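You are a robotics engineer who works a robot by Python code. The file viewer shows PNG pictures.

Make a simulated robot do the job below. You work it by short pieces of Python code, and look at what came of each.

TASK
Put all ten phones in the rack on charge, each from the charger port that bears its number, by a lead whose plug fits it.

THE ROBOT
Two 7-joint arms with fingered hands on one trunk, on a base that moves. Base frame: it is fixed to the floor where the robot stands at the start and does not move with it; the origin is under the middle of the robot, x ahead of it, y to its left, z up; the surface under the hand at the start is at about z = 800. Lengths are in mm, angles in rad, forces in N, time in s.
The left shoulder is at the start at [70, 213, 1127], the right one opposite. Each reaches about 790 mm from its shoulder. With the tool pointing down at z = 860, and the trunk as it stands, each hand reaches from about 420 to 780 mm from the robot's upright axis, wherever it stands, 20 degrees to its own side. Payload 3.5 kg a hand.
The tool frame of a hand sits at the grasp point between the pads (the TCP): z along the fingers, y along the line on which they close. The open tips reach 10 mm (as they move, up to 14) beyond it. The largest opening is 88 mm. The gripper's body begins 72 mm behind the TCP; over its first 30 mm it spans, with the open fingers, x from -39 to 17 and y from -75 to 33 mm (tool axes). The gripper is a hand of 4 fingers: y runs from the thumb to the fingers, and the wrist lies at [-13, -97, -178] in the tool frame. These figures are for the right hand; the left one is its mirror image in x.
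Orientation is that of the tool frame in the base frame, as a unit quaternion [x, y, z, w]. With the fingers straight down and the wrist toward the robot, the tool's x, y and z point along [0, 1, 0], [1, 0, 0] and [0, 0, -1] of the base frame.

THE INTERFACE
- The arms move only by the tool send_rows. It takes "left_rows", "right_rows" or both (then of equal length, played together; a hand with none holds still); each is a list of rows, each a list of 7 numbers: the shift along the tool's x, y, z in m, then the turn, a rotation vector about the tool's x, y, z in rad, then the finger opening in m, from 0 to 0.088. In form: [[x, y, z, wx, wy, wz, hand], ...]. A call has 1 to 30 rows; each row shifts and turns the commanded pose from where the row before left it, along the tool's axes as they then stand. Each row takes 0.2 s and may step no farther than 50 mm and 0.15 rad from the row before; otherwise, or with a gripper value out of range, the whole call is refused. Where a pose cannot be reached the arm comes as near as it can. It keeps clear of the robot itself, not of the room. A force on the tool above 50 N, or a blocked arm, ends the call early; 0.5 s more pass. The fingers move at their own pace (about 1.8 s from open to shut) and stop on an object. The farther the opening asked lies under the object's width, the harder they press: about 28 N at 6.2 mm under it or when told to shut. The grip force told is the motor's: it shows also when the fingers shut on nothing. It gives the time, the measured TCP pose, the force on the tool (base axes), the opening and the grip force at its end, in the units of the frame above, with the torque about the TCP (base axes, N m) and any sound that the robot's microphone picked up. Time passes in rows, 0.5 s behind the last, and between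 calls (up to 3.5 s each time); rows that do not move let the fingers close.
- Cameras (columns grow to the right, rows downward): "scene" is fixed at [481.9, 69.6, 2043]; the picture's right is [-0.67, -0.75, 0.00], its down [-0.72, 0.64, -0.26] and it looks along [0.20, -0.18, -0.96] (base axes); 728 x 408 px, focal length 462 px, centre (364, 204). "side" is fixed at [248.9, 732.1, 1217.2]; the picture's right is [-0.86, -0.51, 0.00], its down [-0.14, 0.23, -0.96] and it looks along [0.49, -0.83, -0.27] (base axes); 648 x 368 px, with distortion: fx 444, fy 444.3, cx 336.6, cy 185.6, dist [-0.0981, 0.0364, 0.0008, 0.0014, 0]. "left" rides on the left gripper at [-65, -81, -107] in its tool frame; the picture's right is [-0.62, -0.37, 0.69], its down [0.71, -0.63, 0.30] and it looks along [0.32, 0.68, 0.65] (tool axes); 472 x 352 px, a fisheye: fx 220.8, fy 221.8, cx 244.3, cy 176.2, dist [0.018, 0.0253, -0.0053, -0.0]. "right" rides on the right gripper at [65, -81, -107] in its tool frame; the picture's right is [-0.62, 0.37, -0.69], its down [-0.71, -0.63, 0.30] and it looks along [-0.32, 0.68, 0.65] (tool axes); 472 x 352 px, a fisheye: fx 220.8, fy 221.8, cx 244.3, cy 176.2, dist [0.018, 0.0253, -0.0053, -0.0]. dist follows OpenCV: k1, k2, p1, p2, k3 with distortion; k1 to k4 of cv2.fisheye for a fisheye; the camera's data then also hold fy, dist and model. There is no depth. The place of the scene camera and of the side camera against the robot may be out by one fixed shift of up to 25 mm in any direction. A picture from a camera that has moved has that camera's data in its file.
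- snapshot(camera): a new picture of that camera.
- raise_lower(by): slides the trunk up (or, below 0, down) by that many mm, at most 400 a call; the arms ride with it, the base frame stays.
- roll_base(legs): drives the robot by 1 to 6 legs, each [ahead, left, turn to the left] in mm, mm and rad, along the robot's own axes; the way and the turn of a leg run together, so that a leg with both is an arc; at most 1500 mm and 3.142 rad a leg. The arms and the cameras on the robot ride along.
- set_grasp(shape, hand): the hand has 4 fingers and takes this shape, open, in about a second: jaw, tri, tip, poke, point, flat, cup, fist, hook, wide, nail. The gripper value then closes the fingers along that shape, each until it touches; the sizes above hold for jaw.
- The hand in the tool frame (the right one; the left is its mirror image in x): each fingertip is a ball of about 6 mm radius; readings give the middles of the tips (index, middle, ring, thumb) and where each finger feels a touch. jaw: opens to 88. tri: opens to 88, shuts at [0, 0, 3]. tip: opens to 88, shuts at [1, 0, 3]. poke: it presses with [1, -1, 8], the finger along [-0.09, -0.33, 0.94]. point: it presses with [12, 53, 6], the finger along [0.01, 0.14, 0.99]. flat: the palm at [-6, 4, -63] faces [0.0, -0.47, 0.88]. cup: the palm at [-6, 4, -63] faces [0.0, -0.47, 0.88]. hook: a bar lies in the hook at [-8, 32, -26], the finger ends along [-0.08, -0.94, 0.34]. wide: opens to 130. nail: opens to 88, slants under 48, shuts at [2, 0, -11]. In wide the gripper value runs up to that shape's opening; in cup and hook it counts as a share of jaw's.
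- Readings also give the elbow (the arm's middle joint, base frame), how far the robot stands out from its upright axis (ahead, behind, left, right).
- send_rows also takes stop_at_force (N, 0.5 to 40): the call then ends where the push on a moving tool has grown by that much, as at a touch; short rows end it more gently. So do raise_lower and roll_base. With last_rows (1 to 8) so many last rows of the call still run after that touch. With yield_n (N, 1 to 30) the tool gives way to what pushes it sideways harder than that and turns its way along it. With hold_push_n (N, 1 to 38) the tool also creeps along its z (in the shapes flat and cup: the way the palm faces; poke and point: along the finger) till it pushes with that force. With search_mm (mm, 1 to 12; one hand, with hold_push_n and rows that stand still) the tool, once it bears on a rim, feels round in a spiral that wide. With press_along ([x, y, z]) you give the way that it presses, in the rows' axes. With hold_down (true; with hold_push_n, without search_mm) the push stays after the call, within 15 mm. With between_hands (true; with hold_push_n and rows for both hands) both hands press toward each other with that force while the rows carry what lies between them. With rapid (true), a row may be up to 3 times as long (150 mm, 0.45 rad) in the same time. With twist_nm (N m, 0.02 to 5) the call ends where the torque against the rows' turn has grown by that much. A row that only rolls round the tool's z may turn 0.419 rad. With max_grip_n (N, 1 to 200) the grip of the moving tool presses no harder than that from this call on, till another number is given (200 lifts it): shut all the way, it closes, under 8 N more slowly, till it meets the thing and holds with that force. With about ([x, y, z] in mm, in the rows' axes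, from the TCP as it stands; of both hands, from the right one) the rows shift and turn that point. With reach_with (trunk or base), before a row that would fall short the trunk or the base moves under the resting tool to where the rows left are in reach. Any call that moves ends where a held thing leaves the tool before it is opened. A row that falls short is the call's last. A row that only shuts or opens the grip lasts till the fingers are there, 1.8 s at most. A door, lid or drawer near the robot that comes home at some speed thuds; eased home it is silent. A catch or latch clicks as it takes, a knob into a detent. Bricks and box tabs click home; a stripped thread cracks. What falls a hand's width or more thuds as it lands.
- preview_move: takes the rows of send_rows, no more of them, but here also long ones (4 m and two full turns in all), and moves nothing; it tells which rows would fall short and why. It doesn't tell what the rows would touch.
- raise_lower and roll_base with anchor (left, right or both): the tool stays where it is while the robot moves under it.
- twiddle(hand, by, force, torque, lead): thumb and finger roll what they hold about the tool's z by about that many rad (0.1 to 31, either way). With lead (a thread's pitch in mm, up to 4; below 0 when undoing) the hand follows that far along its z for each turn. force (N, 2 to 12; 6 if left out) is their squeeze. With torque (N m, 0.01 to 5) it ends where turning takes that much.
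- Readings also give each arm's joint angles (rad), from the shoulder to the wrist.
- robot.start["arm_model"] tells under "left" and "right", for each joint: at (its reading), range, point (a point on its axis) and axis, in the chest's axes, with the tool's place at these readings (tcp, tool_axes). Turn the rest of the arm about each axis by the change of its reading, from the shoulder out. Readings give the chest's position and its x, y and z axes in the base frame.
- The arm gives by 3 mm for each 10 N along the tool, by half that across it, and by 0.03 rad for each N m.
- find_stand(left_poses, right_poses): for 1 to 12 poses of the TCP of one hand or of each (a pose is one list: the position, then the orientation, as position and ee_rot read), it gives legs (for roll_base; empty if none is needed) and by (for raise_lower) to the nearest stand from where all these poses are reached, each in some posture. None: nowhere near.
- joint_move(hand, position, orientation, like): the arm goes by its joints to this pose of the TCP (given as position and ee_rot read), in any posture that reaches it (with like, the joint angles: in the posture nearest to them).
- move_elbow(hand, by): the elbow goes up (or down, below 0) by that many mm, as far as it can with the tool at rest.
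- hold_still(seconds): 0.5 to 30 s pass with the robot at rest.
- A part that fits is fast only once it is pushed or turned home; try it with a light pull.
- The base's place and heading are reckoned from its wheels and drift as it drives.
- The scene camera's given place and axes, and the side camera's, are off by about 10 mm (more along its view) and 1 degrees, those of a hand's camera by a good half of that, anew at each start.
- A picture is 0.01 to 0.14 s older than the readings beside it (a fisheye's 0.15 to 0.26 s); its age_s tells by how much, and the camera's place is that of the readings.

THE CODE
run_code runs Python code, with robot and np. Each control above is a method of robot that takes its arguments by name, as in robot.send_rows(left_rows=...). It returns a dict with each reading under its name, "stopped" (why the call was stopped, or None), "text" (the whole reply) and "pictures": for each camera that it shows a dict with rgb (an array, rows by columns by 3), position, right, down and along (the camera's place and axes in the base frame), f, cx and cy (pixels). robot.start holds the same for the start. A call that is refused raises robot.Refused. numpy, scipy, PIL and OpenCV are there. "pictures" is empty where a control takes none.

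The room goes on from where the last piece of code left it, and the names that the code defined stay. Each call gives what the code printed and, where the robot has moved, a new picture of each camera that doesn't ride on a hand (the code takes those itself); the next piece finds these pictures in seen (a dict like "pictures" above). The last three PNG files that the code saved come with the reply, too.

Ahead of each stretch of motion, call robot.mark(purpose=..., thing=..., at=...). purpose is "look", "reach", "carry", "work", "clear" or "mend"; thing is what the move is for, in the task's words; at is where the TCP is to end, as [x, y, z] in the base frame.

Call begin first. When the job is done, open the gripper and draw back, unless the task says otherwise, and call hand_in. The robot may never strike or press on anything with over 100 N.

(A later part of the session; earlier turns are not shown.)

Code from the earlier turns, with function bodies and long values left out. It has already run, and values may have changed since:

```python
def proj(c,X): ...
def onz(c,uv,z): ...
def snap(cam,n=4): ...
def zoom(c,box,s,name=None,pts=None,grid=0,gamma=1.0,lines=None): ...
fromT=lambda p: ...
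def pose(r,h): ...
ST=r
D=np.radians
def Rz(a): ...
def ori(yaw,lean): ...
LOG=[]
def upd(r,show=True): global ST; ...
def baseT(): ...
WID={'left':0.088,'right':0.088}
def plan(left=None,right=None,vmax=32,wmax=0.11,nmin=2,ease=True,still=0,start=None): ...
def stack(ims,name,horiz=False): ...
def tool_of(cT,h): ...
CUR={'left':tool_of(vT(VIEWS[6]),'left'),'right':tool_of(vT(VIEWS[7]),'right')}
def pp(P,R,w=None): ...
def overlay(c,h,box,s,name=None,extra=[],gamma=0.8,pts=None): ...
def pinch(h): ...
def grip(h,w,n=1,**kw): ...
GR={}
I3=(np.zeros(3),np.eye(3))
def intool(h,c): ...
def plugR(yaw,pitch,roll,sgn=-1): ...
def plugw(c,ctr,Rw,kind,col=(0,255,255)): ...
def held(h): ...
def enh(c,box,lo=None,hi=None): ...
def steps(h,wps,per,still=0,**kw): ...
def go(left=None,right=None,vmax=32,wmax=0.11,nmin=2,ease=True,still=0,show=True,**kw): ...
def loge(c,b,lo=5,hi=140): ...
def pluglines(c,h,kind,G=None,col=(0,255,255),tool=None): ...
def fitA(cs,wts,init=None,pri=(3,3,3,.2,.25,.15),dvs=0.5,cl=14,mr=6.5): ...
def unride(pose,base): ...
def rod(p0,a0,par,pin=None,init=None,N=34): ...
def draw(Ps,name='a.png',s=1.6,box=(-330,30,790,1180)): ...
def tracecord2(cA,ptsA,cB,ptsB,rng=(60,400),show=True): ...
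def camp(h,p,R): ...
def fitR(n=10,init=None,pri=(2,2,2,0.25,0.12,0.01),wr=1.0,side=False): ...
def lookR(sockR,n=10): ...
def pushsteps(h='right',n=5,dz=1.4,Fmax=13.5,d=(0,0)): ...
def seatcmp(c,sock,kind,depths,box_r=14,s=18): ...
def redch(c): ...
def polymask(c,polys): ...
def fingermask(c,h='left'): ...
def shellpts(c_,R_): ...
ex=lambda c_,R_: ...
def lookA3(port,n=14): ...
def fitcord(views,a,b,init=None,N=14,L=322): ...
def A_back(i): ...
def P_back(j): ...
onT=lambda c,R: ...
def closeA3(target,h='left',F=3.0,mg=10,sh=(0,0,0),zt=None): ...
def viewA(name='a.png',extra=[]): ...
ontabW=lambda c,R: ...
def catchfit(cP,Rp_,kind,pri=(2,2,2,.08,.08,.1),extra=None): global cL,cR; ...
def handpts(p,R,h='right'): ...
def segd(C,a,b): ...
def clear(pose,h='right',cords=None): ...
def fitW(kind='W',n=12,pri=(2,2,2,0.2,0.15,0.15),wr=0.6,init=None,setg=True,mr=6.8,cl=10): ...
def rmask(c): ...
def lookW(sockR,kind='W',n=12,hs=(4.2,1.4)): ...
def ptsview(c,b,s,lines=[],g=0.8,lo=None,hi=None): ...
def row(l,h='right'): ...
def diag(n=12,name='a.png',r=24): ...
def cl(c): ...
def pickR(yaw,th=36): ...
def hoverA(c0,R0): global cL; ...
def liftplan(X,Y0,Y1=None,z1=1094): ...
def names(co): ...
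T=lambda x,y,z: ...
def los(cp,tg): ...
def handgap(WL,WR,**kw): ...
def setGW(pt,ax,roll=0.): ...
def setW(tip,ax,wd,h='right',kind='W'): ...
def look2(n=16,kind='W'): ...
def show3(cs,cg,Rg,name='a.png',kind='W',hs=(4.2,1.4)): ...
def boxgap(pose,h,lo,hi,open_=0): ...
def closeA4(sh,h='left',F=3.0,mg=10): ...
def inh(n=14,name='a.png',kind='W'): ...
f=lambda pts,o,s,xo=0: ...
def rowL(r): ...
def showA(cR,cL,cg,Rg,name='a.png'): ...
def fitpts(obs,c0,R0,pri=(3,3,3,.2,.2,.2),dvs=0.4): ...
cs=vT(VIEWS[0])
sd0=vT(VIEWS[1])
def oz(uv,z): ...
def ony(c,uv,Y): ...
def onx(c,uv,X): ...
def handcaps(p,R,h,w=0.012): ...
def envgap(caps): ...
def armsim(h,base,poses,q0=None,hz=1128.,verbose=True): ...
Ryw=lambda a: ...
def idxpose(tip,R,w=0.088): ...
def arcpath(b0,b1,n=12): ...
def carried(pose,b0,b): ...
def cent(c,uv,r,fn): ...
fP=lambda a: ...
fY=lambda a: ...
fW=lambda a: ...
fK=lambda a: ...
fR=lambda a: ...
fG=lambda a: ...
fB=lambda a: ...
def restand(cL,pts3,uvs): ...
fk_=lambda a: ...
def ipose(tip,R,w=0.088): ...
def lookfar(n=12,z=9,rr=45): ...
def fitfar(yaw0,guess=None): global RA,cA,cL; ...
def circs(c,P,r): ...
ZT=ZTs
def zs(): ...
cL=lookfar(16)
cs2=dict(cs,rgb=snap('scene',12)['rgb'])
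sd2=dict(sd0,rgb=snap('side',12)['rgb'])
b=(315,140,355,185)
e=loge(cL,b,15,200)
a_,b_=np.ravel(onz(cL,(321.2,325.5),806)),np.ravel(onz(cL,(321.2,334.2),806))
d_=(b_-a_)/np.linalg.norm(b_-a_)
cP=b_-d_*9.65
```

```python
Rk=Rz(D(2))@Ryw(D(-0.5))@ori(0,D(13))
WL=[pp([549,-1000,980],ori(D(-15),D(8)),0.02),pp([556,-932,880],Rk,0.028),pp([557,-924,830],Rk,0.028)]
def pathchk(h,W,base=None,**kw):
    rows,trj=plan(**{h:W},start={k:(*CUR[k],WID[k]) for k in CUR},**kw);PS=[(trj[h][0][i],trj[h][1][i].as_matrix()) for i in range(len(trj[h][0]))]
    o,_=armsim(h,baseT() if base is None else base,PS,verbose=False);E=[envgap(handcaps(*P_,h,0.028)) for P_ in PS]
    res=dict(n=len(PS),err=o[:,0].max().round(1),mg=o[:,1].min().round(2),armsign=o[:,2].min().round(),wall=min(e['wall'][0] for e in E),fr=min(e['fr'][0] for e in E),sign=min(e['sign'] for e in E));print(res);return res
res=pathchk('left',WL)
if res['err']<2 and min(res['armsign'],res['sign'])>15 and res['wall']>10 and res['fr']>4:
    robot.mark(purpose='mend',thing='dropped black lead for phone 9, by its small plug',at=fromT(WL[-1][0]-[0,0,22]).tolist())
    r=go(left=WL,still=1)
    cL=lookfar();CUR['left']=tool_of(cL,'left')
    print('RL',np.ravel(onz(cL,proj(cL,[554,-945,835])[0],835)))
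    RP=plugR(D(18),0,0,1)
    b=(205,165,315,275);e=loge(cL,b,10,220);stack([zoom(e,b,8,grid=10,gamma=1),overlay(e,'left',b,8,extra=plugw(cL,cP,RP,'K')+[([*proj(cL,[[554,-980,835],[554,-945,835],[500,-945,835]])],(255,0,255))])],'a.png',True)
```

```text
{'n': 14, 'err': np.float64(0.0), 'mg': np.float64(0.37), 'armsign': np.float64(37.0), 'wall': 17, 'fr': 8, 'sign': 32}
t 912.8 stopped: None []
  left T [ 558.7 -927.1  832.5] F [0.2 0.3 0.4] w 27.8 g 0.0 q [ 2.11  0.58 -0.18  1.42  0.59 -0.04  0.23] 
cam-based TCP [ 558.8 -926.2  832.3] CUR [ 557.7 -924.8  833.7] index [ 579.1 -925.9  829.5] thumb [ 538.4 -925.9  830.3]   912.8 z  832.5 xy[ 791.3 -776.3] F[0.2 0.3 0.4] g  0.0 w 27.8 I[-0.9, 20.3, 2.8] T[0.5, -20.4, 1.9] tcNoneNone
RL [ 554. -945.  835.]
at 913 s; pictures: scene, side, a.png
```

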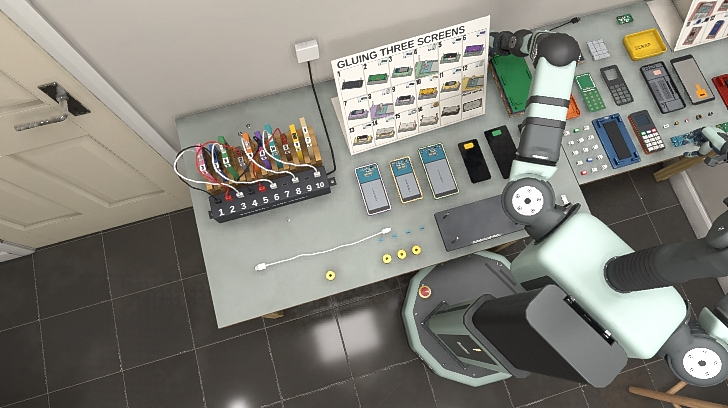

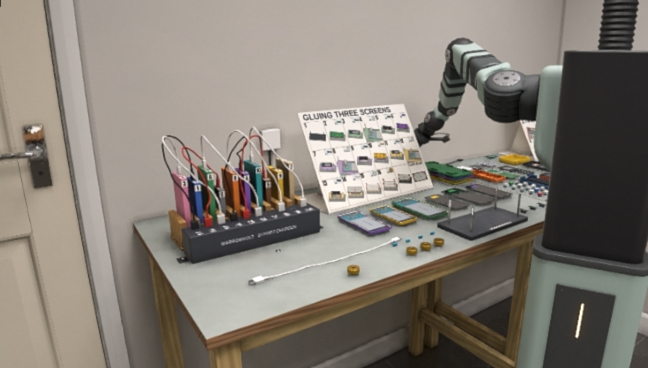

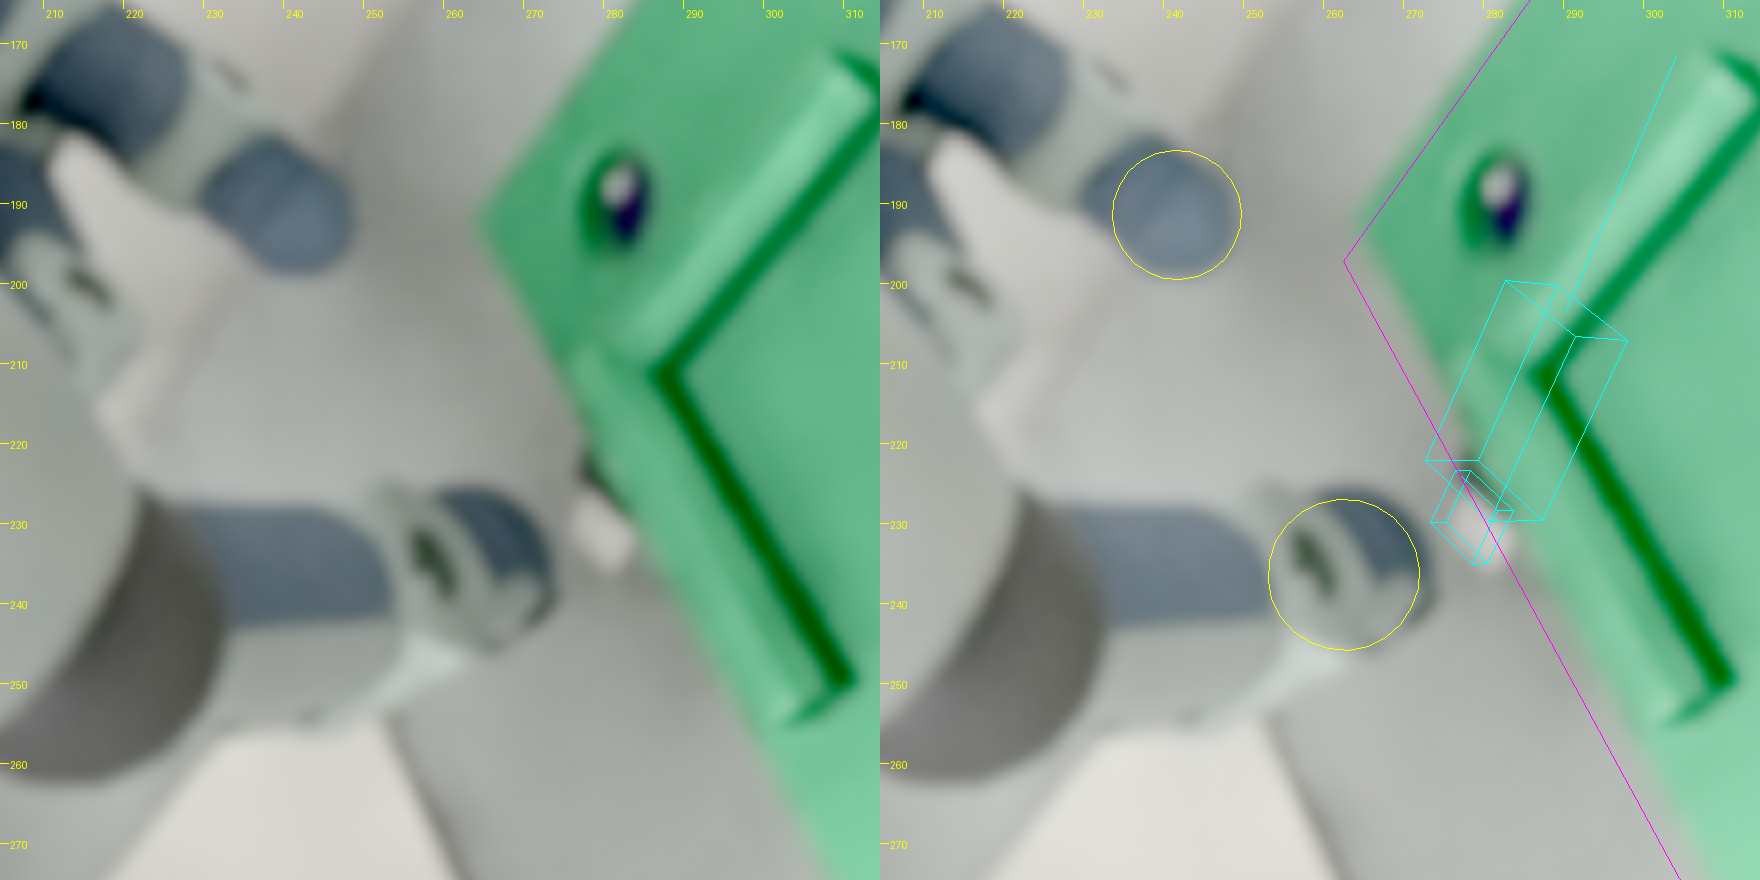

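```python
sh=np.ravel(onz(cL,(280,230.8),805.1));cor=np.ravel(onz(cL,(263.5,192.5),835));print('shell',sh,'corner',cor)
cP=sh-d_*12.65;cP[2]=ZT+3.5;print('centre',cP)
tgt=cP+d_*4.5;tx=max(tgt[0]+4.5,cor[0]+2.0);print('pinch target',tx,tgt[1])
R=CUR['left'][1]
r=steps('left',[pp([tx,tgt[1],818],R),pp([tx,tgt[1],805],R)],[1,4],stop_at_force=3);zs()
cL=lookfar();CUR['left']=tool_of(cL,'left')
b=(205,165,315,275);e=loge(cL,b,10,220);stack([zoom(e,b,8,grid=10,gamma=1),overlay(e,'left',b,8,extra=plugw(cL,cP,RP,'K'))],'a.png',True)
```

```text
shell [ 546.93 -920.03  805.1 ] corner [ 555.63 -947.52  835.  ]
centre [ 550.9  -932.04  804.1 ]
pinch target 557.6310647191974 -927.7654641309459
t 914.4 stopped None [] cmd [ -0.44  -2.36 -23.56] read [ -0.94  -1.2  -21.5 ] F [-1.42 -0.32  1.  ] g 0.1 left_touch: [-, -, -, [-2.0, -22.9, 9.6]]
  914.4 z  811.0 xy[ 789.9 -776.9] F[-1.4 -0.3  1. ] g  0.1 w 28.0 I[-0.9, 20.3, 2.8] T[0.5, -20.4, 1.9] tcNone[-2.0, -22.9, 9.6] | z: I 808.3 T 809.1 tc [None, None, None, 801.0]
cam-based TCP [ 557.3 -928.6  810.7] CUR [ 558.3 -928.6  808.7] index [ 577.6 -928.2  807.9] thumb [ 536.9 -928.3  808.8]   914.4 z  811.0 xy[ 789.9 -776.9] F[-1.4 -0.3  1. ] g  0.1 w 28.0 I[-0.9, 20.3, 2.8] T[0.5, -20.4, 1.9] tcNone[-2.0, -22.9, 9.6]
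at 914 s; pictures: scene, side, a.png
```

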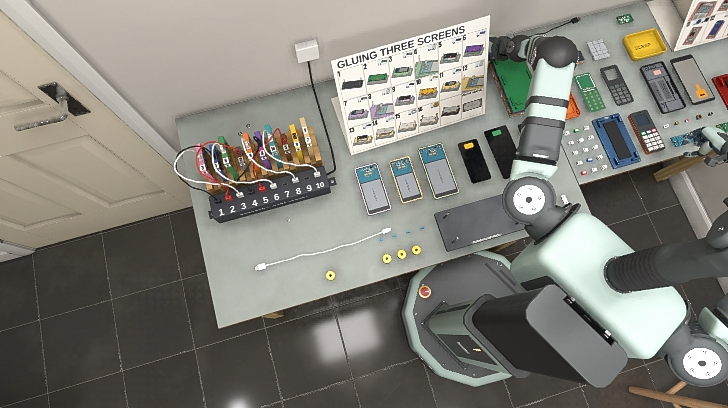

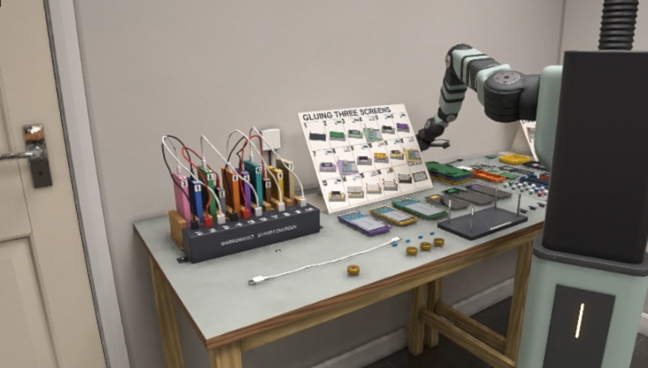

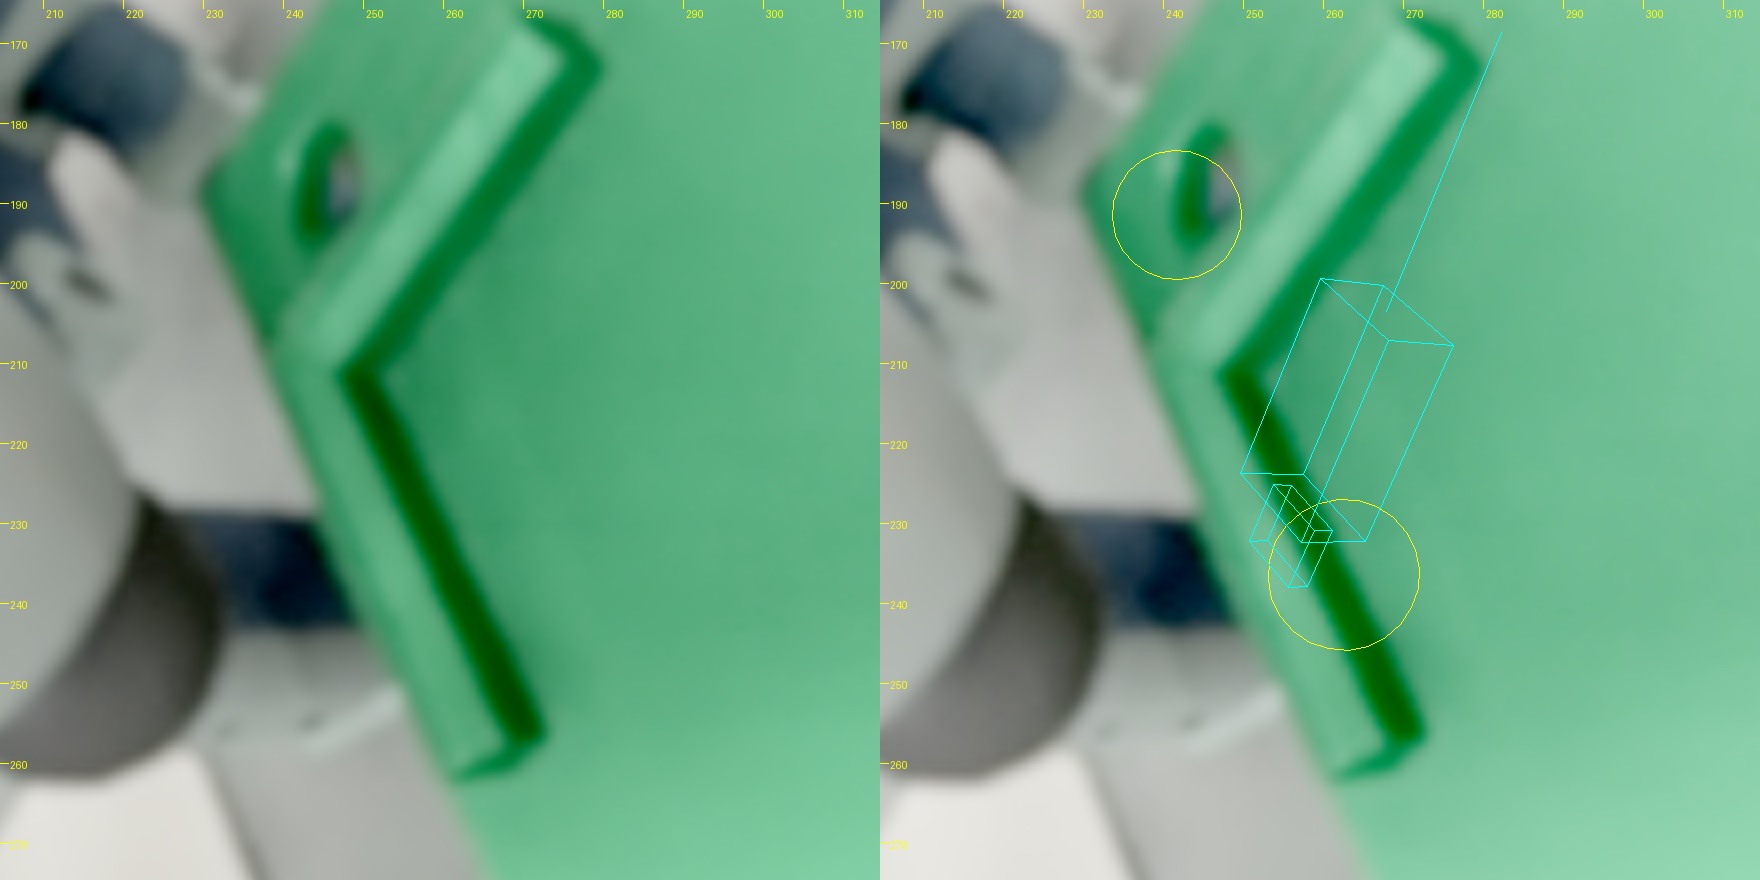

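```python
p,R=CUR['left'];WID['left']=0.016
r=steps('left',[(p+[0,0,0.8],R)],[2],still=0)
closeA4([0,0,-1.0],F=5.5,mg=9);zs()
p,R=CUR['left']
robot.mark(purpose='carry',thing='black lead for phone 9, out from behind the frames',at=fromT([560,-990,1185]).tolist())
r=steps('left',[(p+[1,1,9],R),(p+[3,3,36],R)],[1,3],still=1,max_grip_n=11);zs()
ct0=intool('left',snap('left',16))
GR['left']=(np.array([-4.3,-0.6,6.0]),Ryw(D(77)))
b=(225,180,290,245);stack([zoom(enh(ct0,b),b,9,grid=10),zoom(enh(ct0,b),b,9,lines=pluglines(ct0,'left','K',tool=I3))],'a.png',True)
```

```text
t 915.7 stopped None [] cmd [0.  0.  0.8] read [-0.63  0.11  0.5 ] F [-0.1   0.18  0.9 ] g 0.2 None
t 917.6 stopped: None []
  left T [ 556.9 -928.9  811.7] F [-2. -1.  6.] w 7.0 g 8.5 q [ 2.04  0.59 -0.15  1.38  0.57 -0.02  0.26]  [[-0.7, 3.8, 3.6], -, -, [-0.1, -8.6, 4.6]]
moved [-0.2  -0.68  0.2 ] [[-0.7, 7.9, 2.3], [8.0, -3.9, -42.1], [20.4, -6.8, -49.5], [0.7, -10.4, 3.0]]
  917.6 z  811.7 xy[ 788.9 -777. ] F[-2. -1.  6.] g  8.5 w  7.0 I[-0.7, 7.9, 2.3] T[0.7, -10.4, 3.0] tc[-0.7, 3.8, 3.6][-0.1, -8.6, 4.6] | z: I 809.3 T 808.9 tc [808.1, None, None, 807.1]
t 918.8 stopped stopped in row 4 (left hand): the held t [] cmd [ 3.  3. 36.] read [ 2.96  2.3  11.4 ] F [-0.96 -0.75 -0.6 ] g 9.7 None
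  918.8 z  823.1 xy[ 792.6 -776.4] F[-1.  -0.7 -0.6] g  9.7 w  0.1 I[-0.9, 4.5, 5.1] T[-0.6, -4.9, 2.3] tcNoneNone | z: I 818.0 T 820.7 tc [None, None, None, None]
at 919 s; pictures: scene, side, a.png
```

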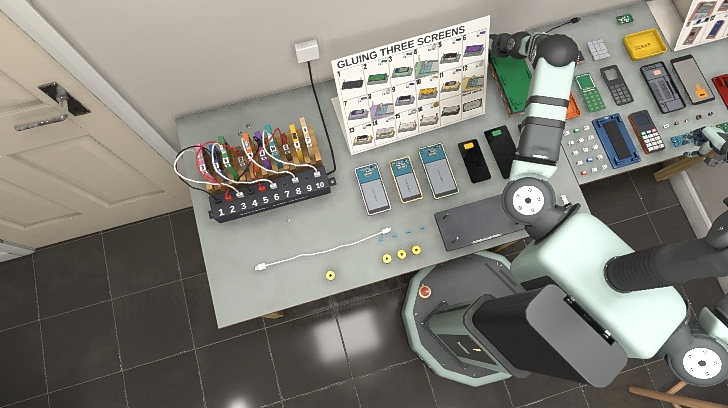

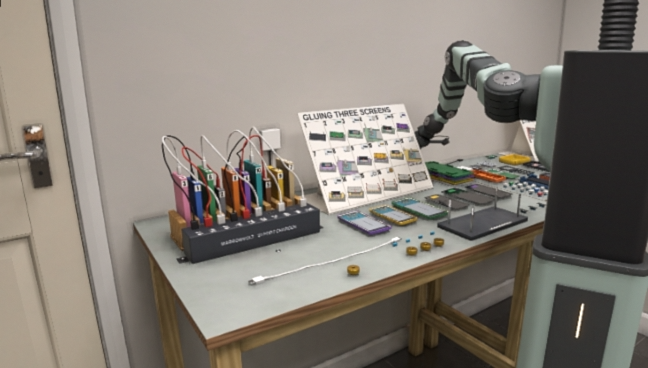

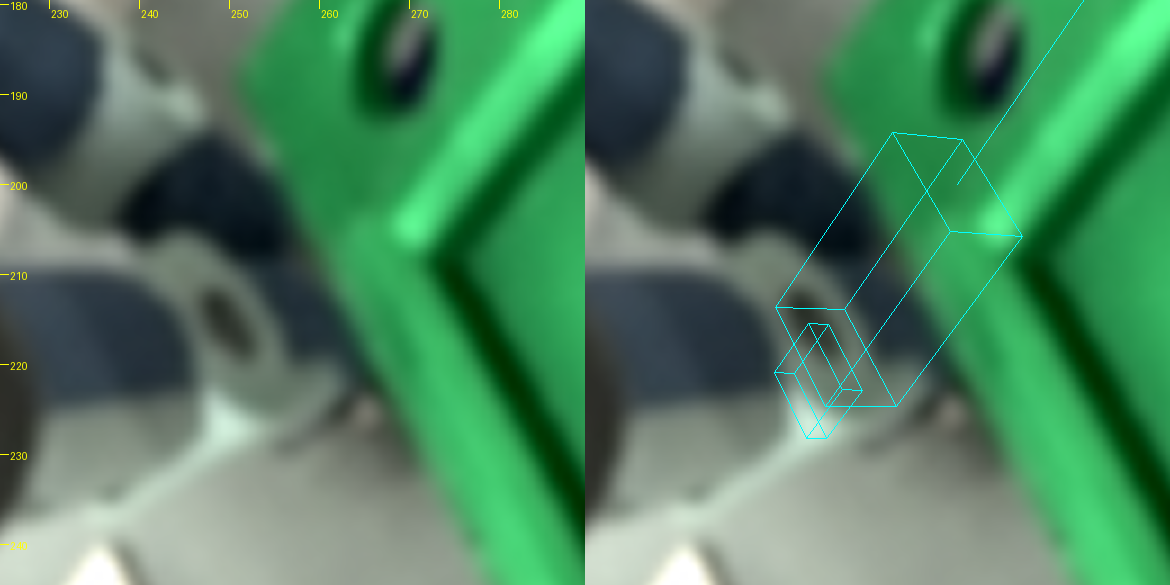

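```python
cL=lookfar(20);CUR['left']=tool_of(cL,'left')
print('tip',np.ravel(onz(cL,(265,225.5),805)),'corner',np.ravel(onz(cL,(251,187),835)),'plate',np.ravel(onz(cL,(235.5,239.5),803)))
b=(245,205,285,245);e=loge(cL,b,10,200);stack([zoom(e,b,14,grid=5,gamma=1),zoom(e,b,14,gamma=1,lines=plugw(cL,np.array([557,-932,804.1]),plugR(D(3),0,0,1),'K'))],'a.png',True)
stack([zoom(cL,(0,0,472,352),2.5,grid=50)],'b.png',True)
```

```text
cam-based TCP [ 558.8 -926.3  823. ] CUR [ 558.1 -928.3  823.4] index [ 563.3 -925.9  817.8] thumb [ 553.9 -926.5  820.6]   918.8 z  823.1 xy[ 792.6 -776.4] F[-1.  -0.7 -0.6] g  9.7 w  0.1 I[-0.9, 4.5, 5.1] T[-0.6, -4.9, 2.3] tcNoneNone
tip [ 553.99 -917.51  805.  ] corner [ 557.85 -948.71  835.  ] plate [ 570.19 -876.37  803.  ]
at 919 s; pictures: a.png, b.png
```

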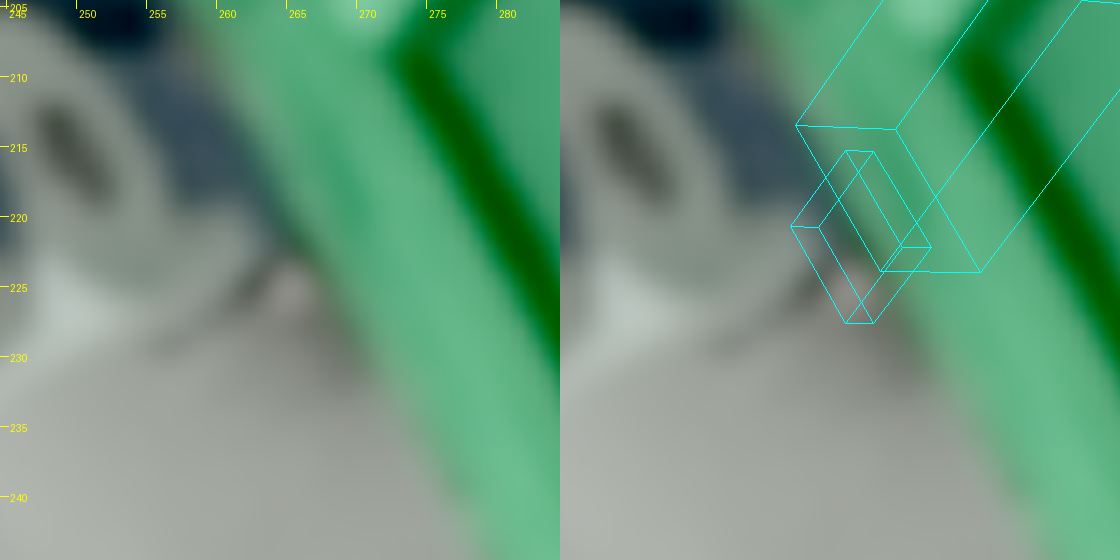

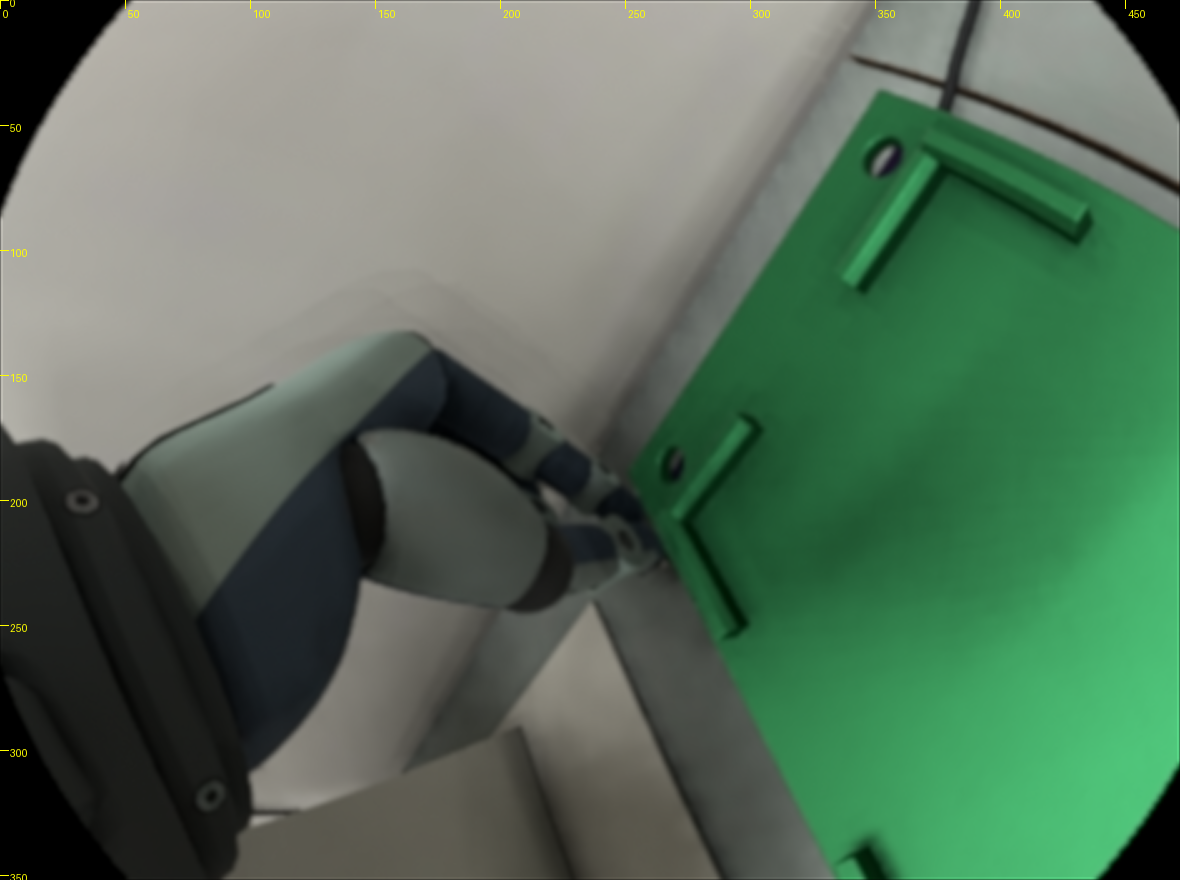

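```python
R=CUR['left'][1]
robot.mark(purpose='mend',thing='slide the black lead\'s small plug clear of the frames',at=fromT([558,-904,812]).tolist())
grip('left',0.019,n=1)
r=steps('left',[pp([557.2,-929,814],R),pp([557.2,-929,807.6],R)],[1,2],stop_at_force=2);zs()
p,R=CUR['left'];WID['left']=0.0
r=steps('left',[(p+[0,0,0.6],R)],[2],max_grip_n=4);zs()
cL=lookfar(6)
```

```text
t 919.9 stopped: None []
  left T [ 559.6 -926.7  823.6] F [0.1 0.  0.3] w 21.0 g 0.1 q [ 2.08  0.59 -0.17  1.41  0.58 -0.03  0.24] 
t 921.0 stopped None [] cmd [ -0.87  -3.51 -11.68] read [ -0.52  -3.02 -12.9 ] F [ 0.02 -0.67 -0.8 ] g 0.0 None
  921.0 z  810.7 xy[ 790.4 -778.8] F[ 0.  -0.7 -0.8] g  0.0 w 21.0 I[0.1, 16.6, 3.0] T[0.1, -15.4, 2.0] tcNoneNone | z: I 807.9 T 808.7 tc [None, None, None, None]
t 922.8 stopped None [] cmd [0.  0.  0.6] read [ 0.8  -1.05  3.  ] F [0.1  0.85 2.6 ] g 4.2 left_touch: [[-1.7, 5.1, 6.7], -, -, [-1.4, -5.4, 5.5]]
  922.8 z  813.7 xy[ 790.6 -780.1] F[0.1 0.9 2.6] g  4.2 w  5.4 I[-0.4, 7.5, 3.7] T[-0.4, -10.0, 1.6] tc[-1.7, 5.1, 6.7][-1.4, -5.4, 5.5] | z: I 810.1 T 812.0 tc [806.8, None, None, 808.0]
cam-based TCP [ 558.8 -930.   811.3] CUR [ 557.9 -929.8  811.9] index [ 566.3 -929.4  807.7] thumb [ 548.8 -930.4  809.6]   922.8 z  813.7 xy[ 790.6 -780.1] F[0.1 0.9 2.6] g  4.2 w  5.4 I[-0.4, 7.5, 3.7] T[-0.4, -10.0, 1.6] tc[-1.7, 5.1, 6.7][-1.4, -5.4, 5.5]
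at 923 s; pictures: scene, side
```

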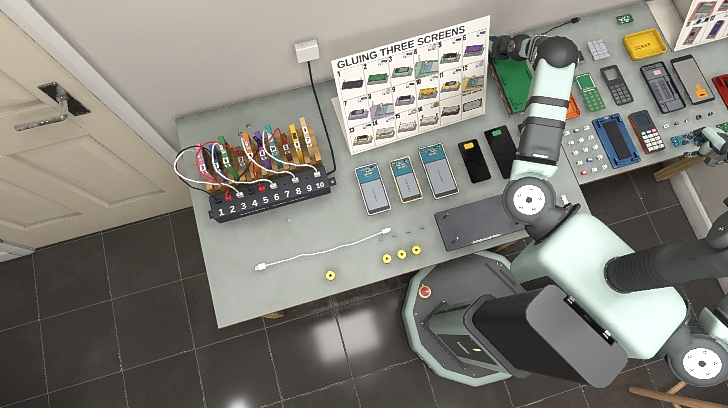

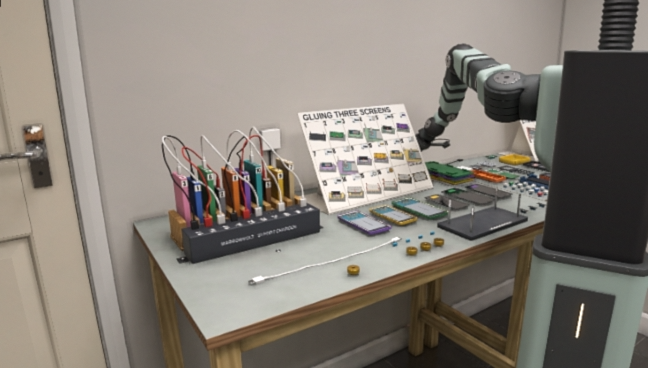

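```python
CUR['left']=tool_of(cL,'left');pn=pinch('left');R=CUR['left'][1]
Rn=Rz(D(2))@Ryw(D(-0.5))@ori(0,D(19))
P_=pp(pn+[-2,25,0.2],Rn);print(envgap(handcaps(*P_[:2],'left',0.01)));o,_=armsim('left',baseT(),[P_])
if o[0,2]>12:
    r=steps('left',[P_[:2]],[5]);zs()
    ct0=intool('left',snap('left',12))
    pn=pinch('left')
    robot.mark(purpose='mend',thing='small plug of the black lead for phone 9',at=fromT(pn).tolist())
    WID['left']=0.02;r=steps('left',[pp(pn+[0,0,1.5],Rn)],[1])
    r=go(left=[pp(pn+[-2,-1,16],Rn,0.024),pp(pn+[-16,-4,48],Rz(D(2))@ori(0,D(17)),0.04)])
    cL=lookfar(16);CUR['left']=tool_of(cL,'left')
    b=(225,180,290,245);stack([zoom(enh(ct0,b),b,8,grid=10)],'b.png',True)
    b=(225,160,335,270);e=loge(cL,b,10,220);stack([zoom(e,b,8,grid=10,gamma=1),overlay(e,'left',b,8,extra=plugw(cL,np.array([555,-907,804.1]),plugR(D(3),0,0,1),'K'))],'a.png',True)
```

```text
{'wall': (20, 5), 'fr': (17, 2), 'sign': 30, 'tab': 35, 'low': 11}
q [ 1.99  0.55 -0.18  1.36  0.62 -0.07  0.23] err 0.0 mg 0.85 sign 31 wall 107 zlow 934 elbow [ 293. -893. 1205.] wrist [ 460. -955.  983.] reach 485
t 924.2 stopped None [] cmd [-1.98 24.59  0.08] read [-2.19 25.34 -1.2 ] F [-0.42  0.57  0.7 ] g 0.0 None
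  924.2 z  812.5 xy[ 800.8 -756.8] F[-0.4  0.6  0.7] g  0.0 w  3.0 I[-0.9, 5.1, 3.0] T[-0.3, -6.6, 1.6] tcNoneNone | z: I 809.4 T 810.8 tc [None, None, None, None]
t 925.2 stopped None [] cmd [0.  0.  1.5] read [-0.75 -1.55  0.8 ] F [ 0.54 -0.16 -0.3 ] g 0.0 None
t 926.6 stopped: None []
  left T [ 541.2 -909.7  859.4] F [ 0.2 -0.2 -0.7] w 37.9 g 0.0 q [ 2.21  0.54 -0.23  1.53  0.65 -0.07  0.21] 
cam-based TCP [ 540.2 -908.5  859.9] CUR [ 540.8 -909.3  859.4] index [ 565.2 -906.6  857.5] thumb [ 514.8 -908.8  858.2]   926.6 z  859.4 xy[ 784.3 -752.6] F[ 0.2 -0.2 -0.7] g  0.0 w 37.9 I[0.3, 25.1, 2.5] T[0.0, -25.4, 1.9] tcNoneNone
at 927 s; pictures: scene, side, b.png, a.png
```

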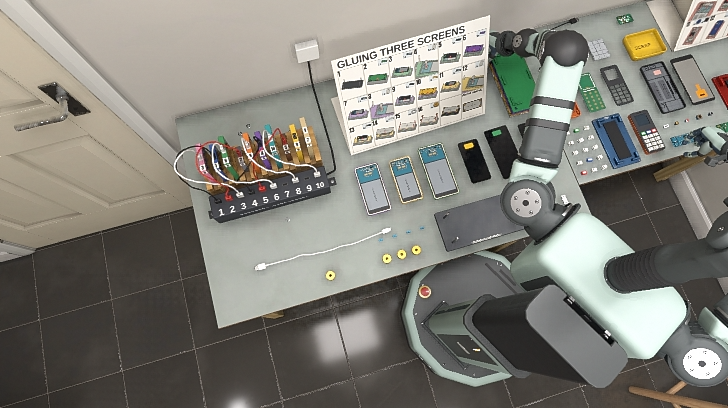

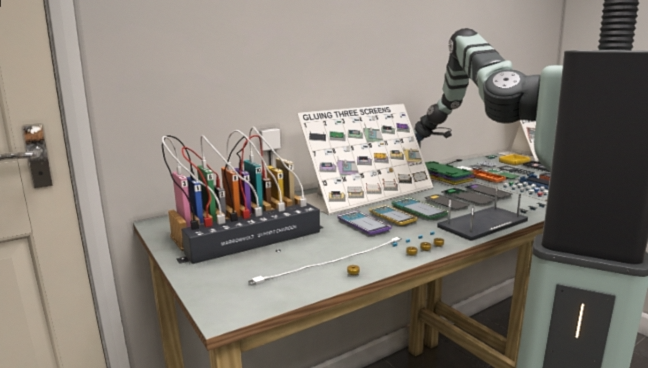

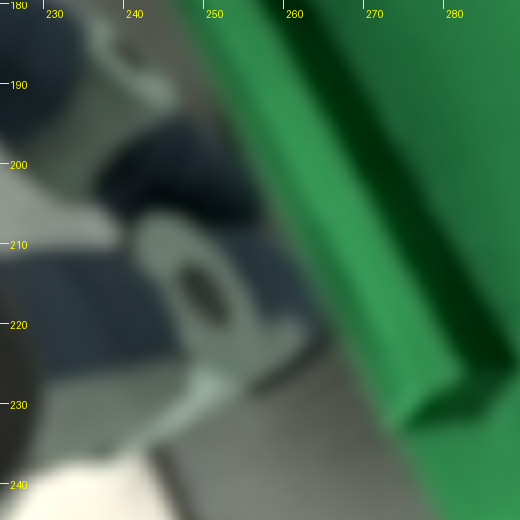

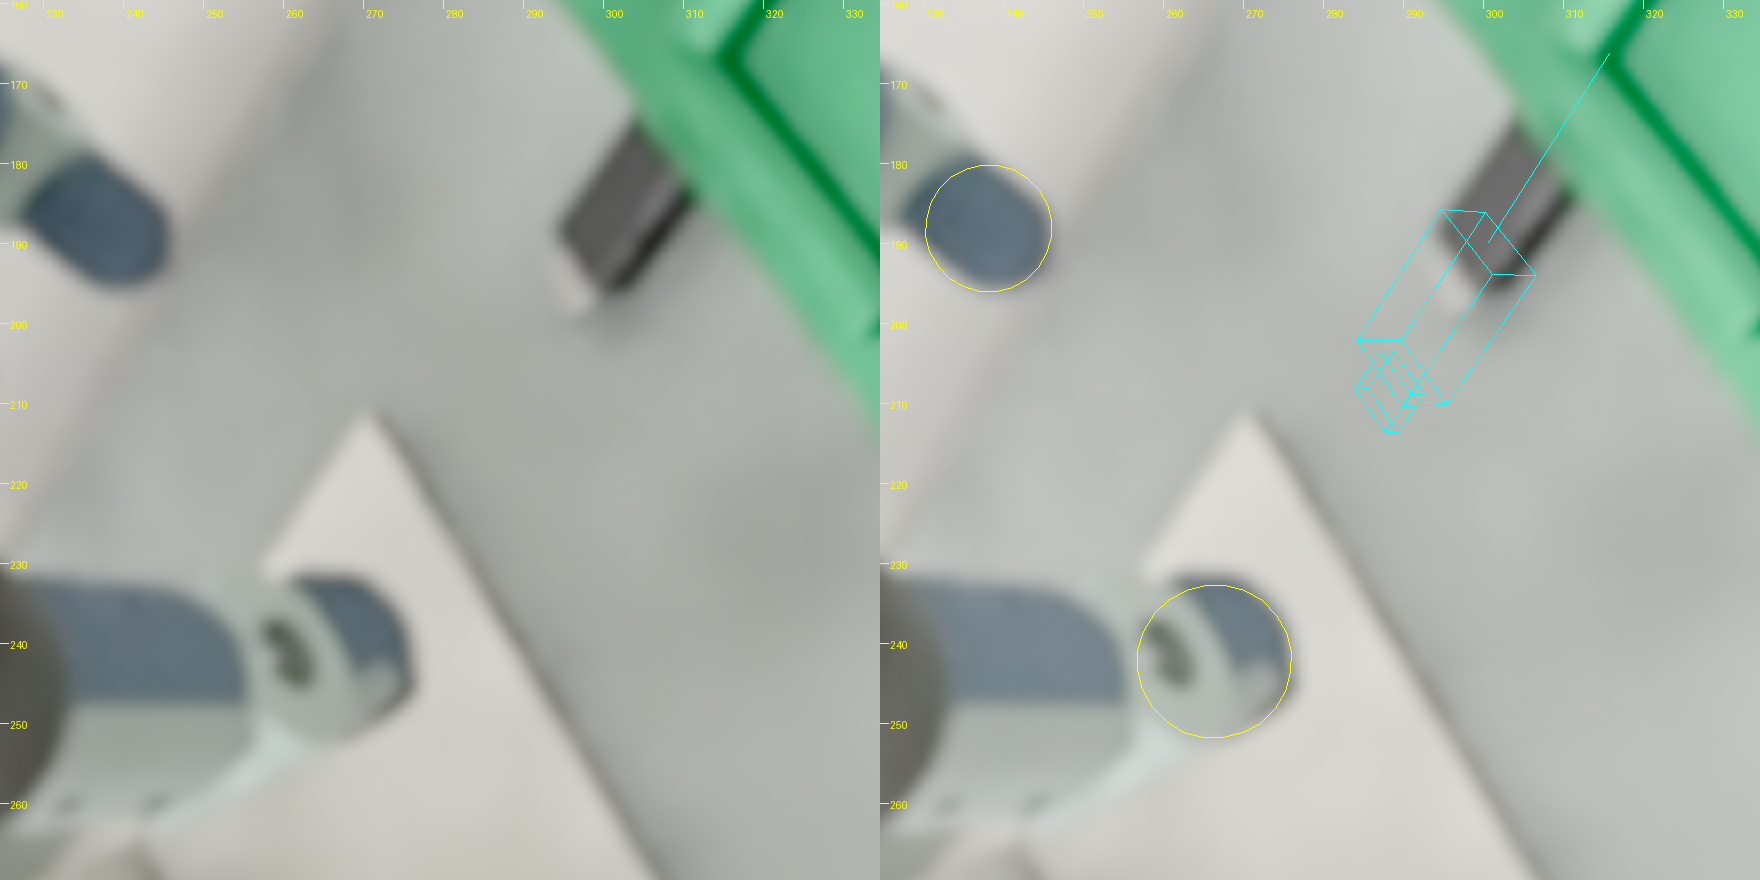

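```python
RP=plugR(D(0),0,0,1)
obs=[(cL,(3.5,-5.15,9.65),(294.2,188.5),.5),(cL,(3.5,5.15,9.65),(299.7,196.5),.6),(cL,(-3.5,5.15,9.65),(303.3,196.3),.9)]
print(RP)
for uv in [(294.2,188.5),(299.7,196.5),(304,175.3),(296.8,199.3)]: print(np.ravel(onz(cL,uv,807.3)).round(1))
print('frames edge',np.ravel(onz(cL,(304,174),835)).round(1),'plate',np.ravel(onz(cL,(270,210.7),803)).round(1))
r=robot.set_grasp(shape='nail',hand='left');upd(r,False);print(ST['left_fingertips'],ST['left_width']);WID['left']=0.088
p,R=CUR['left'];Rn=Rz(D(0))@ori(0,D(9))
r=go(left=[(np.array([553,-918,838.]),Rn,0.021)],nmin=6,still=1)
cL=lookfar(12);CUR['left']=tool_of(cL,'left');print(ST['left_fingertips'])
stack([zoom(cL,(100,100,400,330),4,grid=20)],'a.png',True)
```

```text
[[0. 1. 0.]
 [0. 0. 1.]
 [1. 0. 0.]]
[ 559.6 -914.1  807.3]
[ 550.1 -914.1  807.3]
[ 559.1 -929.6  807.3]
[ 550.8 -910.   807.3]
frames edge [ 539.3 -945.6  835. ] plate [ 571.2 -872.3  803. ]
[[0.0, 46.4, 2.6], [7.2, -2.8, -39.3], [21.1, -5.9, -45.4], [0.4, -50.1, 0.4]] 83.4
t 929.4 stopped: None []
  left T [ 554.7 -918.1  838. ] F [-1.2  0.3 -1.2] w 27.0 g 3.9 q [ 2.21  0.64 -0.23  1.52  0.52  0.04  0.2 ] 
cam-based TCP [ 552.8 -918.2  838.5] CUR [ 553. -918.  838.] index [ 570.8 -921.1  849.3] thumb [ 531.  -920.5  850.8]   929.4 z  838.0 xy[ 792.1 -766.4] F[-1.2  0.3 -1.2] g  3.9 w 27.0 I[-1.3, 18.0, -11.1] T[-0.4, -21.8, -12.5] tcNoneNone
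[[-1.3, 18.0, -11.1], [6.2, -2.9, -40.2], [21.6, -5.9, -46.4], [-0.4, -21.8, -12.5]]
at 929 s; pictures: scene, side, a.png
```

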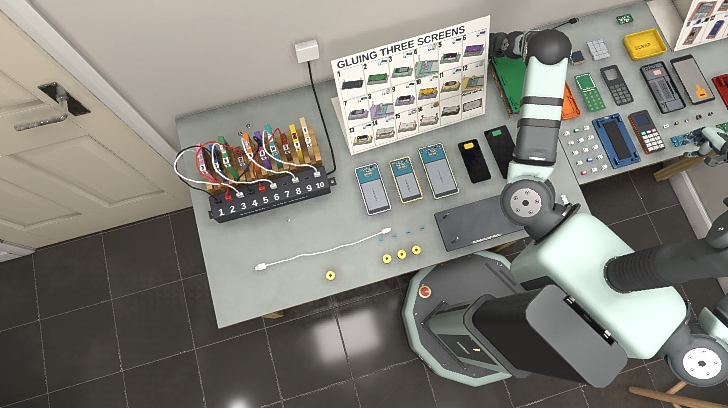

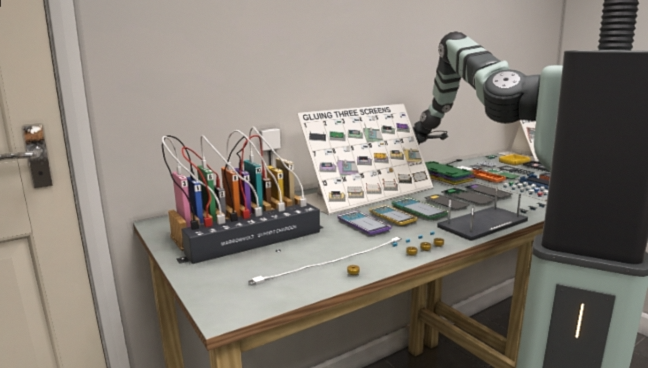

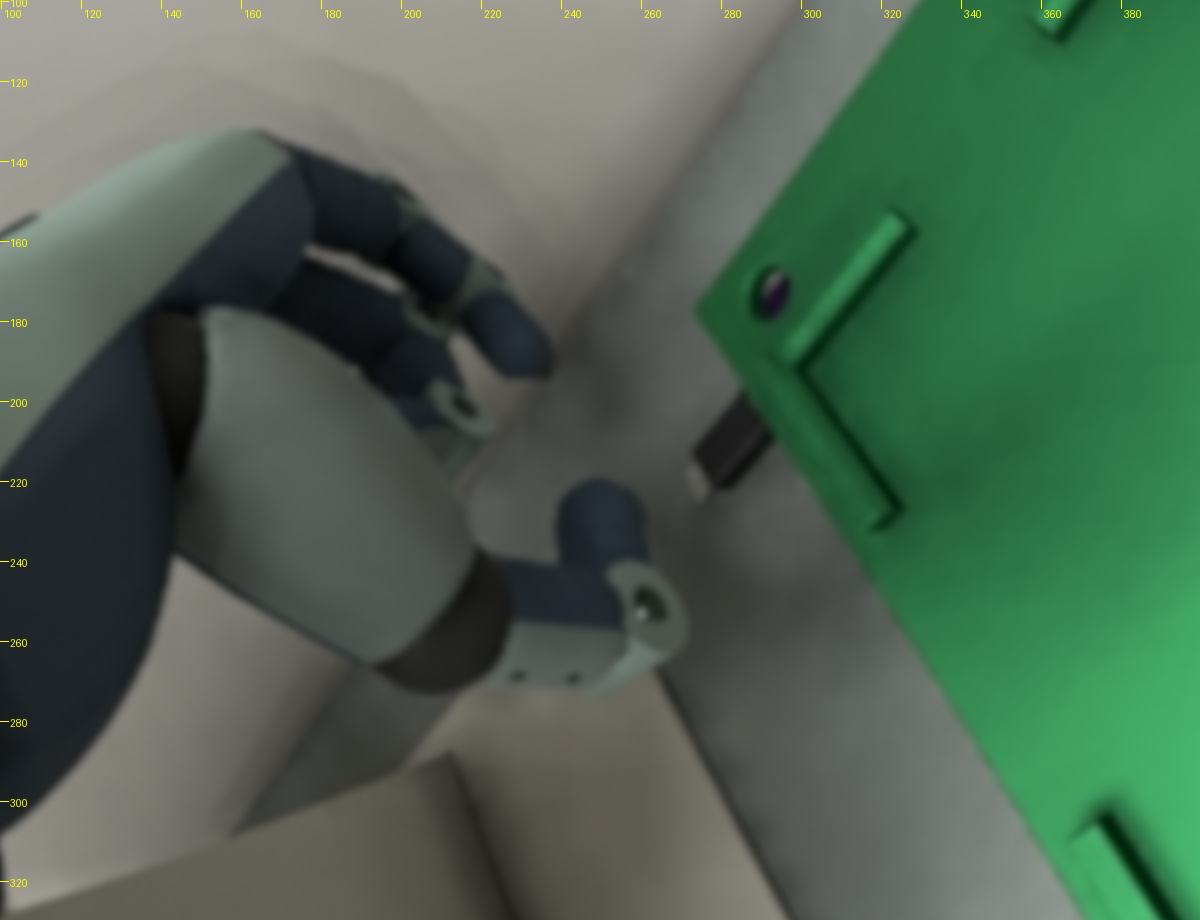

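```python
cL=lookfar(20);CUR['left']=tool_of(cL,'left')
b=(255,180,310,235);e=loge(cL,b,10,200)
pts_=[np.ravel(onz(cL,uv,807.3)) for uv in [(272.5,213.3),(277.8,222)]];print(pts_,'corner',np.ravel(onz(cL,(273,177),835)).round(1))
cP=(pts_[0]+pts_[1])/2+[0,-9.65,0];cP[2]=804.1;print(cP)
stack([zoom(e,b,12,grid=5,gamma=1),zoom(e,b,12,gamma=1,lines=plugw(cL,cP,RP,'K'))],'a.png',True)
NP=np.array([-0.8,-1.5,-11.8])
def npose(pt,R,w=None): return (np.array(pt,float)-R@NP,R,w)
R=CUR['left'][1];P_=npose([cP[0],cP[1]+1.5,805.5],R)
H=handcaps(P_[0],P_[1],'left',0.05);print(envgap(H[2:3]+H[4:]),'thenar',envgap(H[2:3]*3)['fr']);armsim('left',baseT(),[P_])
```

```text
cam-based TCP [ 552.8 -918.2  838.5] CUR [ 552.8 -918.2  838.5] index [ 570.8 -921.1  849.3] thumb [ 531.  -920.5  850.8]   929.4 z  838.0 xy[ 792.1 -766.4] F[-1.2  0.3 -1.2] g  3.9 w 27.0 I[-1.3, 18.0, -11.1] T[-0.4, -21.8, -12.5] tcNoneNone
[array([ 559.23, -913.25,  807.3 ]), array([ 549.99, -913.34,  807.3 ])] corner [ 557.4 -946.6  835. ]
[ 554.61 -922.95  804.1 ]
{'wall': (16, 2), 'fr': (8, 0), 'sign': 14, 'tab': 28, 'low': 13} thenar (8, 0)
q [ 2.04  0.65 -0.16  1.42  0.49  0.06  0.24] err 0.0 mg 0.93 sign 9 wall 108 zlow 923 elbow [ 306. -865. 1207.] wrist [ 459. -933.  972.] reach 479
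at 929 s; pictures: a.png
```

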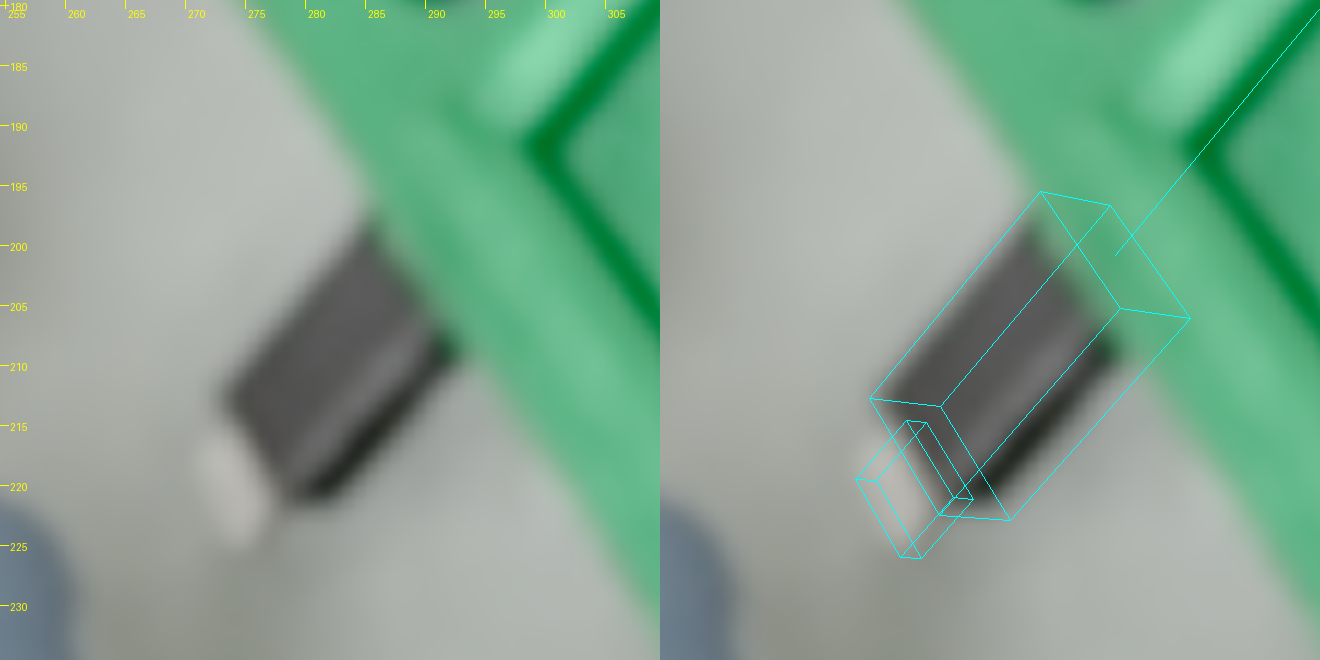

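```python
cP=np.array([555.5,-922.8,803.5]);R=Rz(0)@ori(0,D(10))
r=steps('left',[npose([cP[0],cP[1],822],R)[:2],npose([cP[0],cP[1],803],R)[:2]],[2,4],stop_at_force=3,max_grip_n=8);zs()
cL=lookfar(12);CUR['left']=tool_of(cL,'left');print(ST['left_fingertips'],held('left'))
stack([zoom(cL,(160,130,320,280),6,grid=20)],'a.png',True)
```

```text
t 932.0 stopped stopped in row 6 (left hand): the force  [] cmd [  4.17  -1.76 -47.01] read [  4.42  -2.26 -41.2 ] F [0.61 0.56 0.7 ] g 0.0 left_touch: [[-5.5, 14.3, -4.1], -, -, -]
  932.0 z  796.8 xy[ 794.9 -770.5] F[0.6 0.6 0.7] g  0.0 w 21.2 I[-1.7, 17.4, -10.3] T[-2.4, -16.8, -10.7] tc[-5.5, 14.3, -4.1]None | z: I 806.8 T 806.8 tc [800.0, None, None, None]
cam-based TCP [ 558.7 -921.4  794.8] CUR [ 556.5 -919.7  797.2] index [ 576.1 -924.8  804.7] thumb [ 541.9 -925.5  804.9]   932.0 z  796.8 xy[ 794.9 -770.5] F[0.6 0.6 0.7] g  0.0 w 21.2 I[-1.7, 17.4, -10.3] T[-2.4, -16.8, -10.7] tc[-5.5, 14.3, -4.1]None
[[-1.7, 17.4, -10.3], [6.2, -2.9, -40.2], [21.2, -6.8, -45.8], [-2.4, -16.8, -10.7]] left_touch: [[-5.5, 14.3, -4.1], -, -, -]
at 932 s; pictures: scene, side, a.png
```

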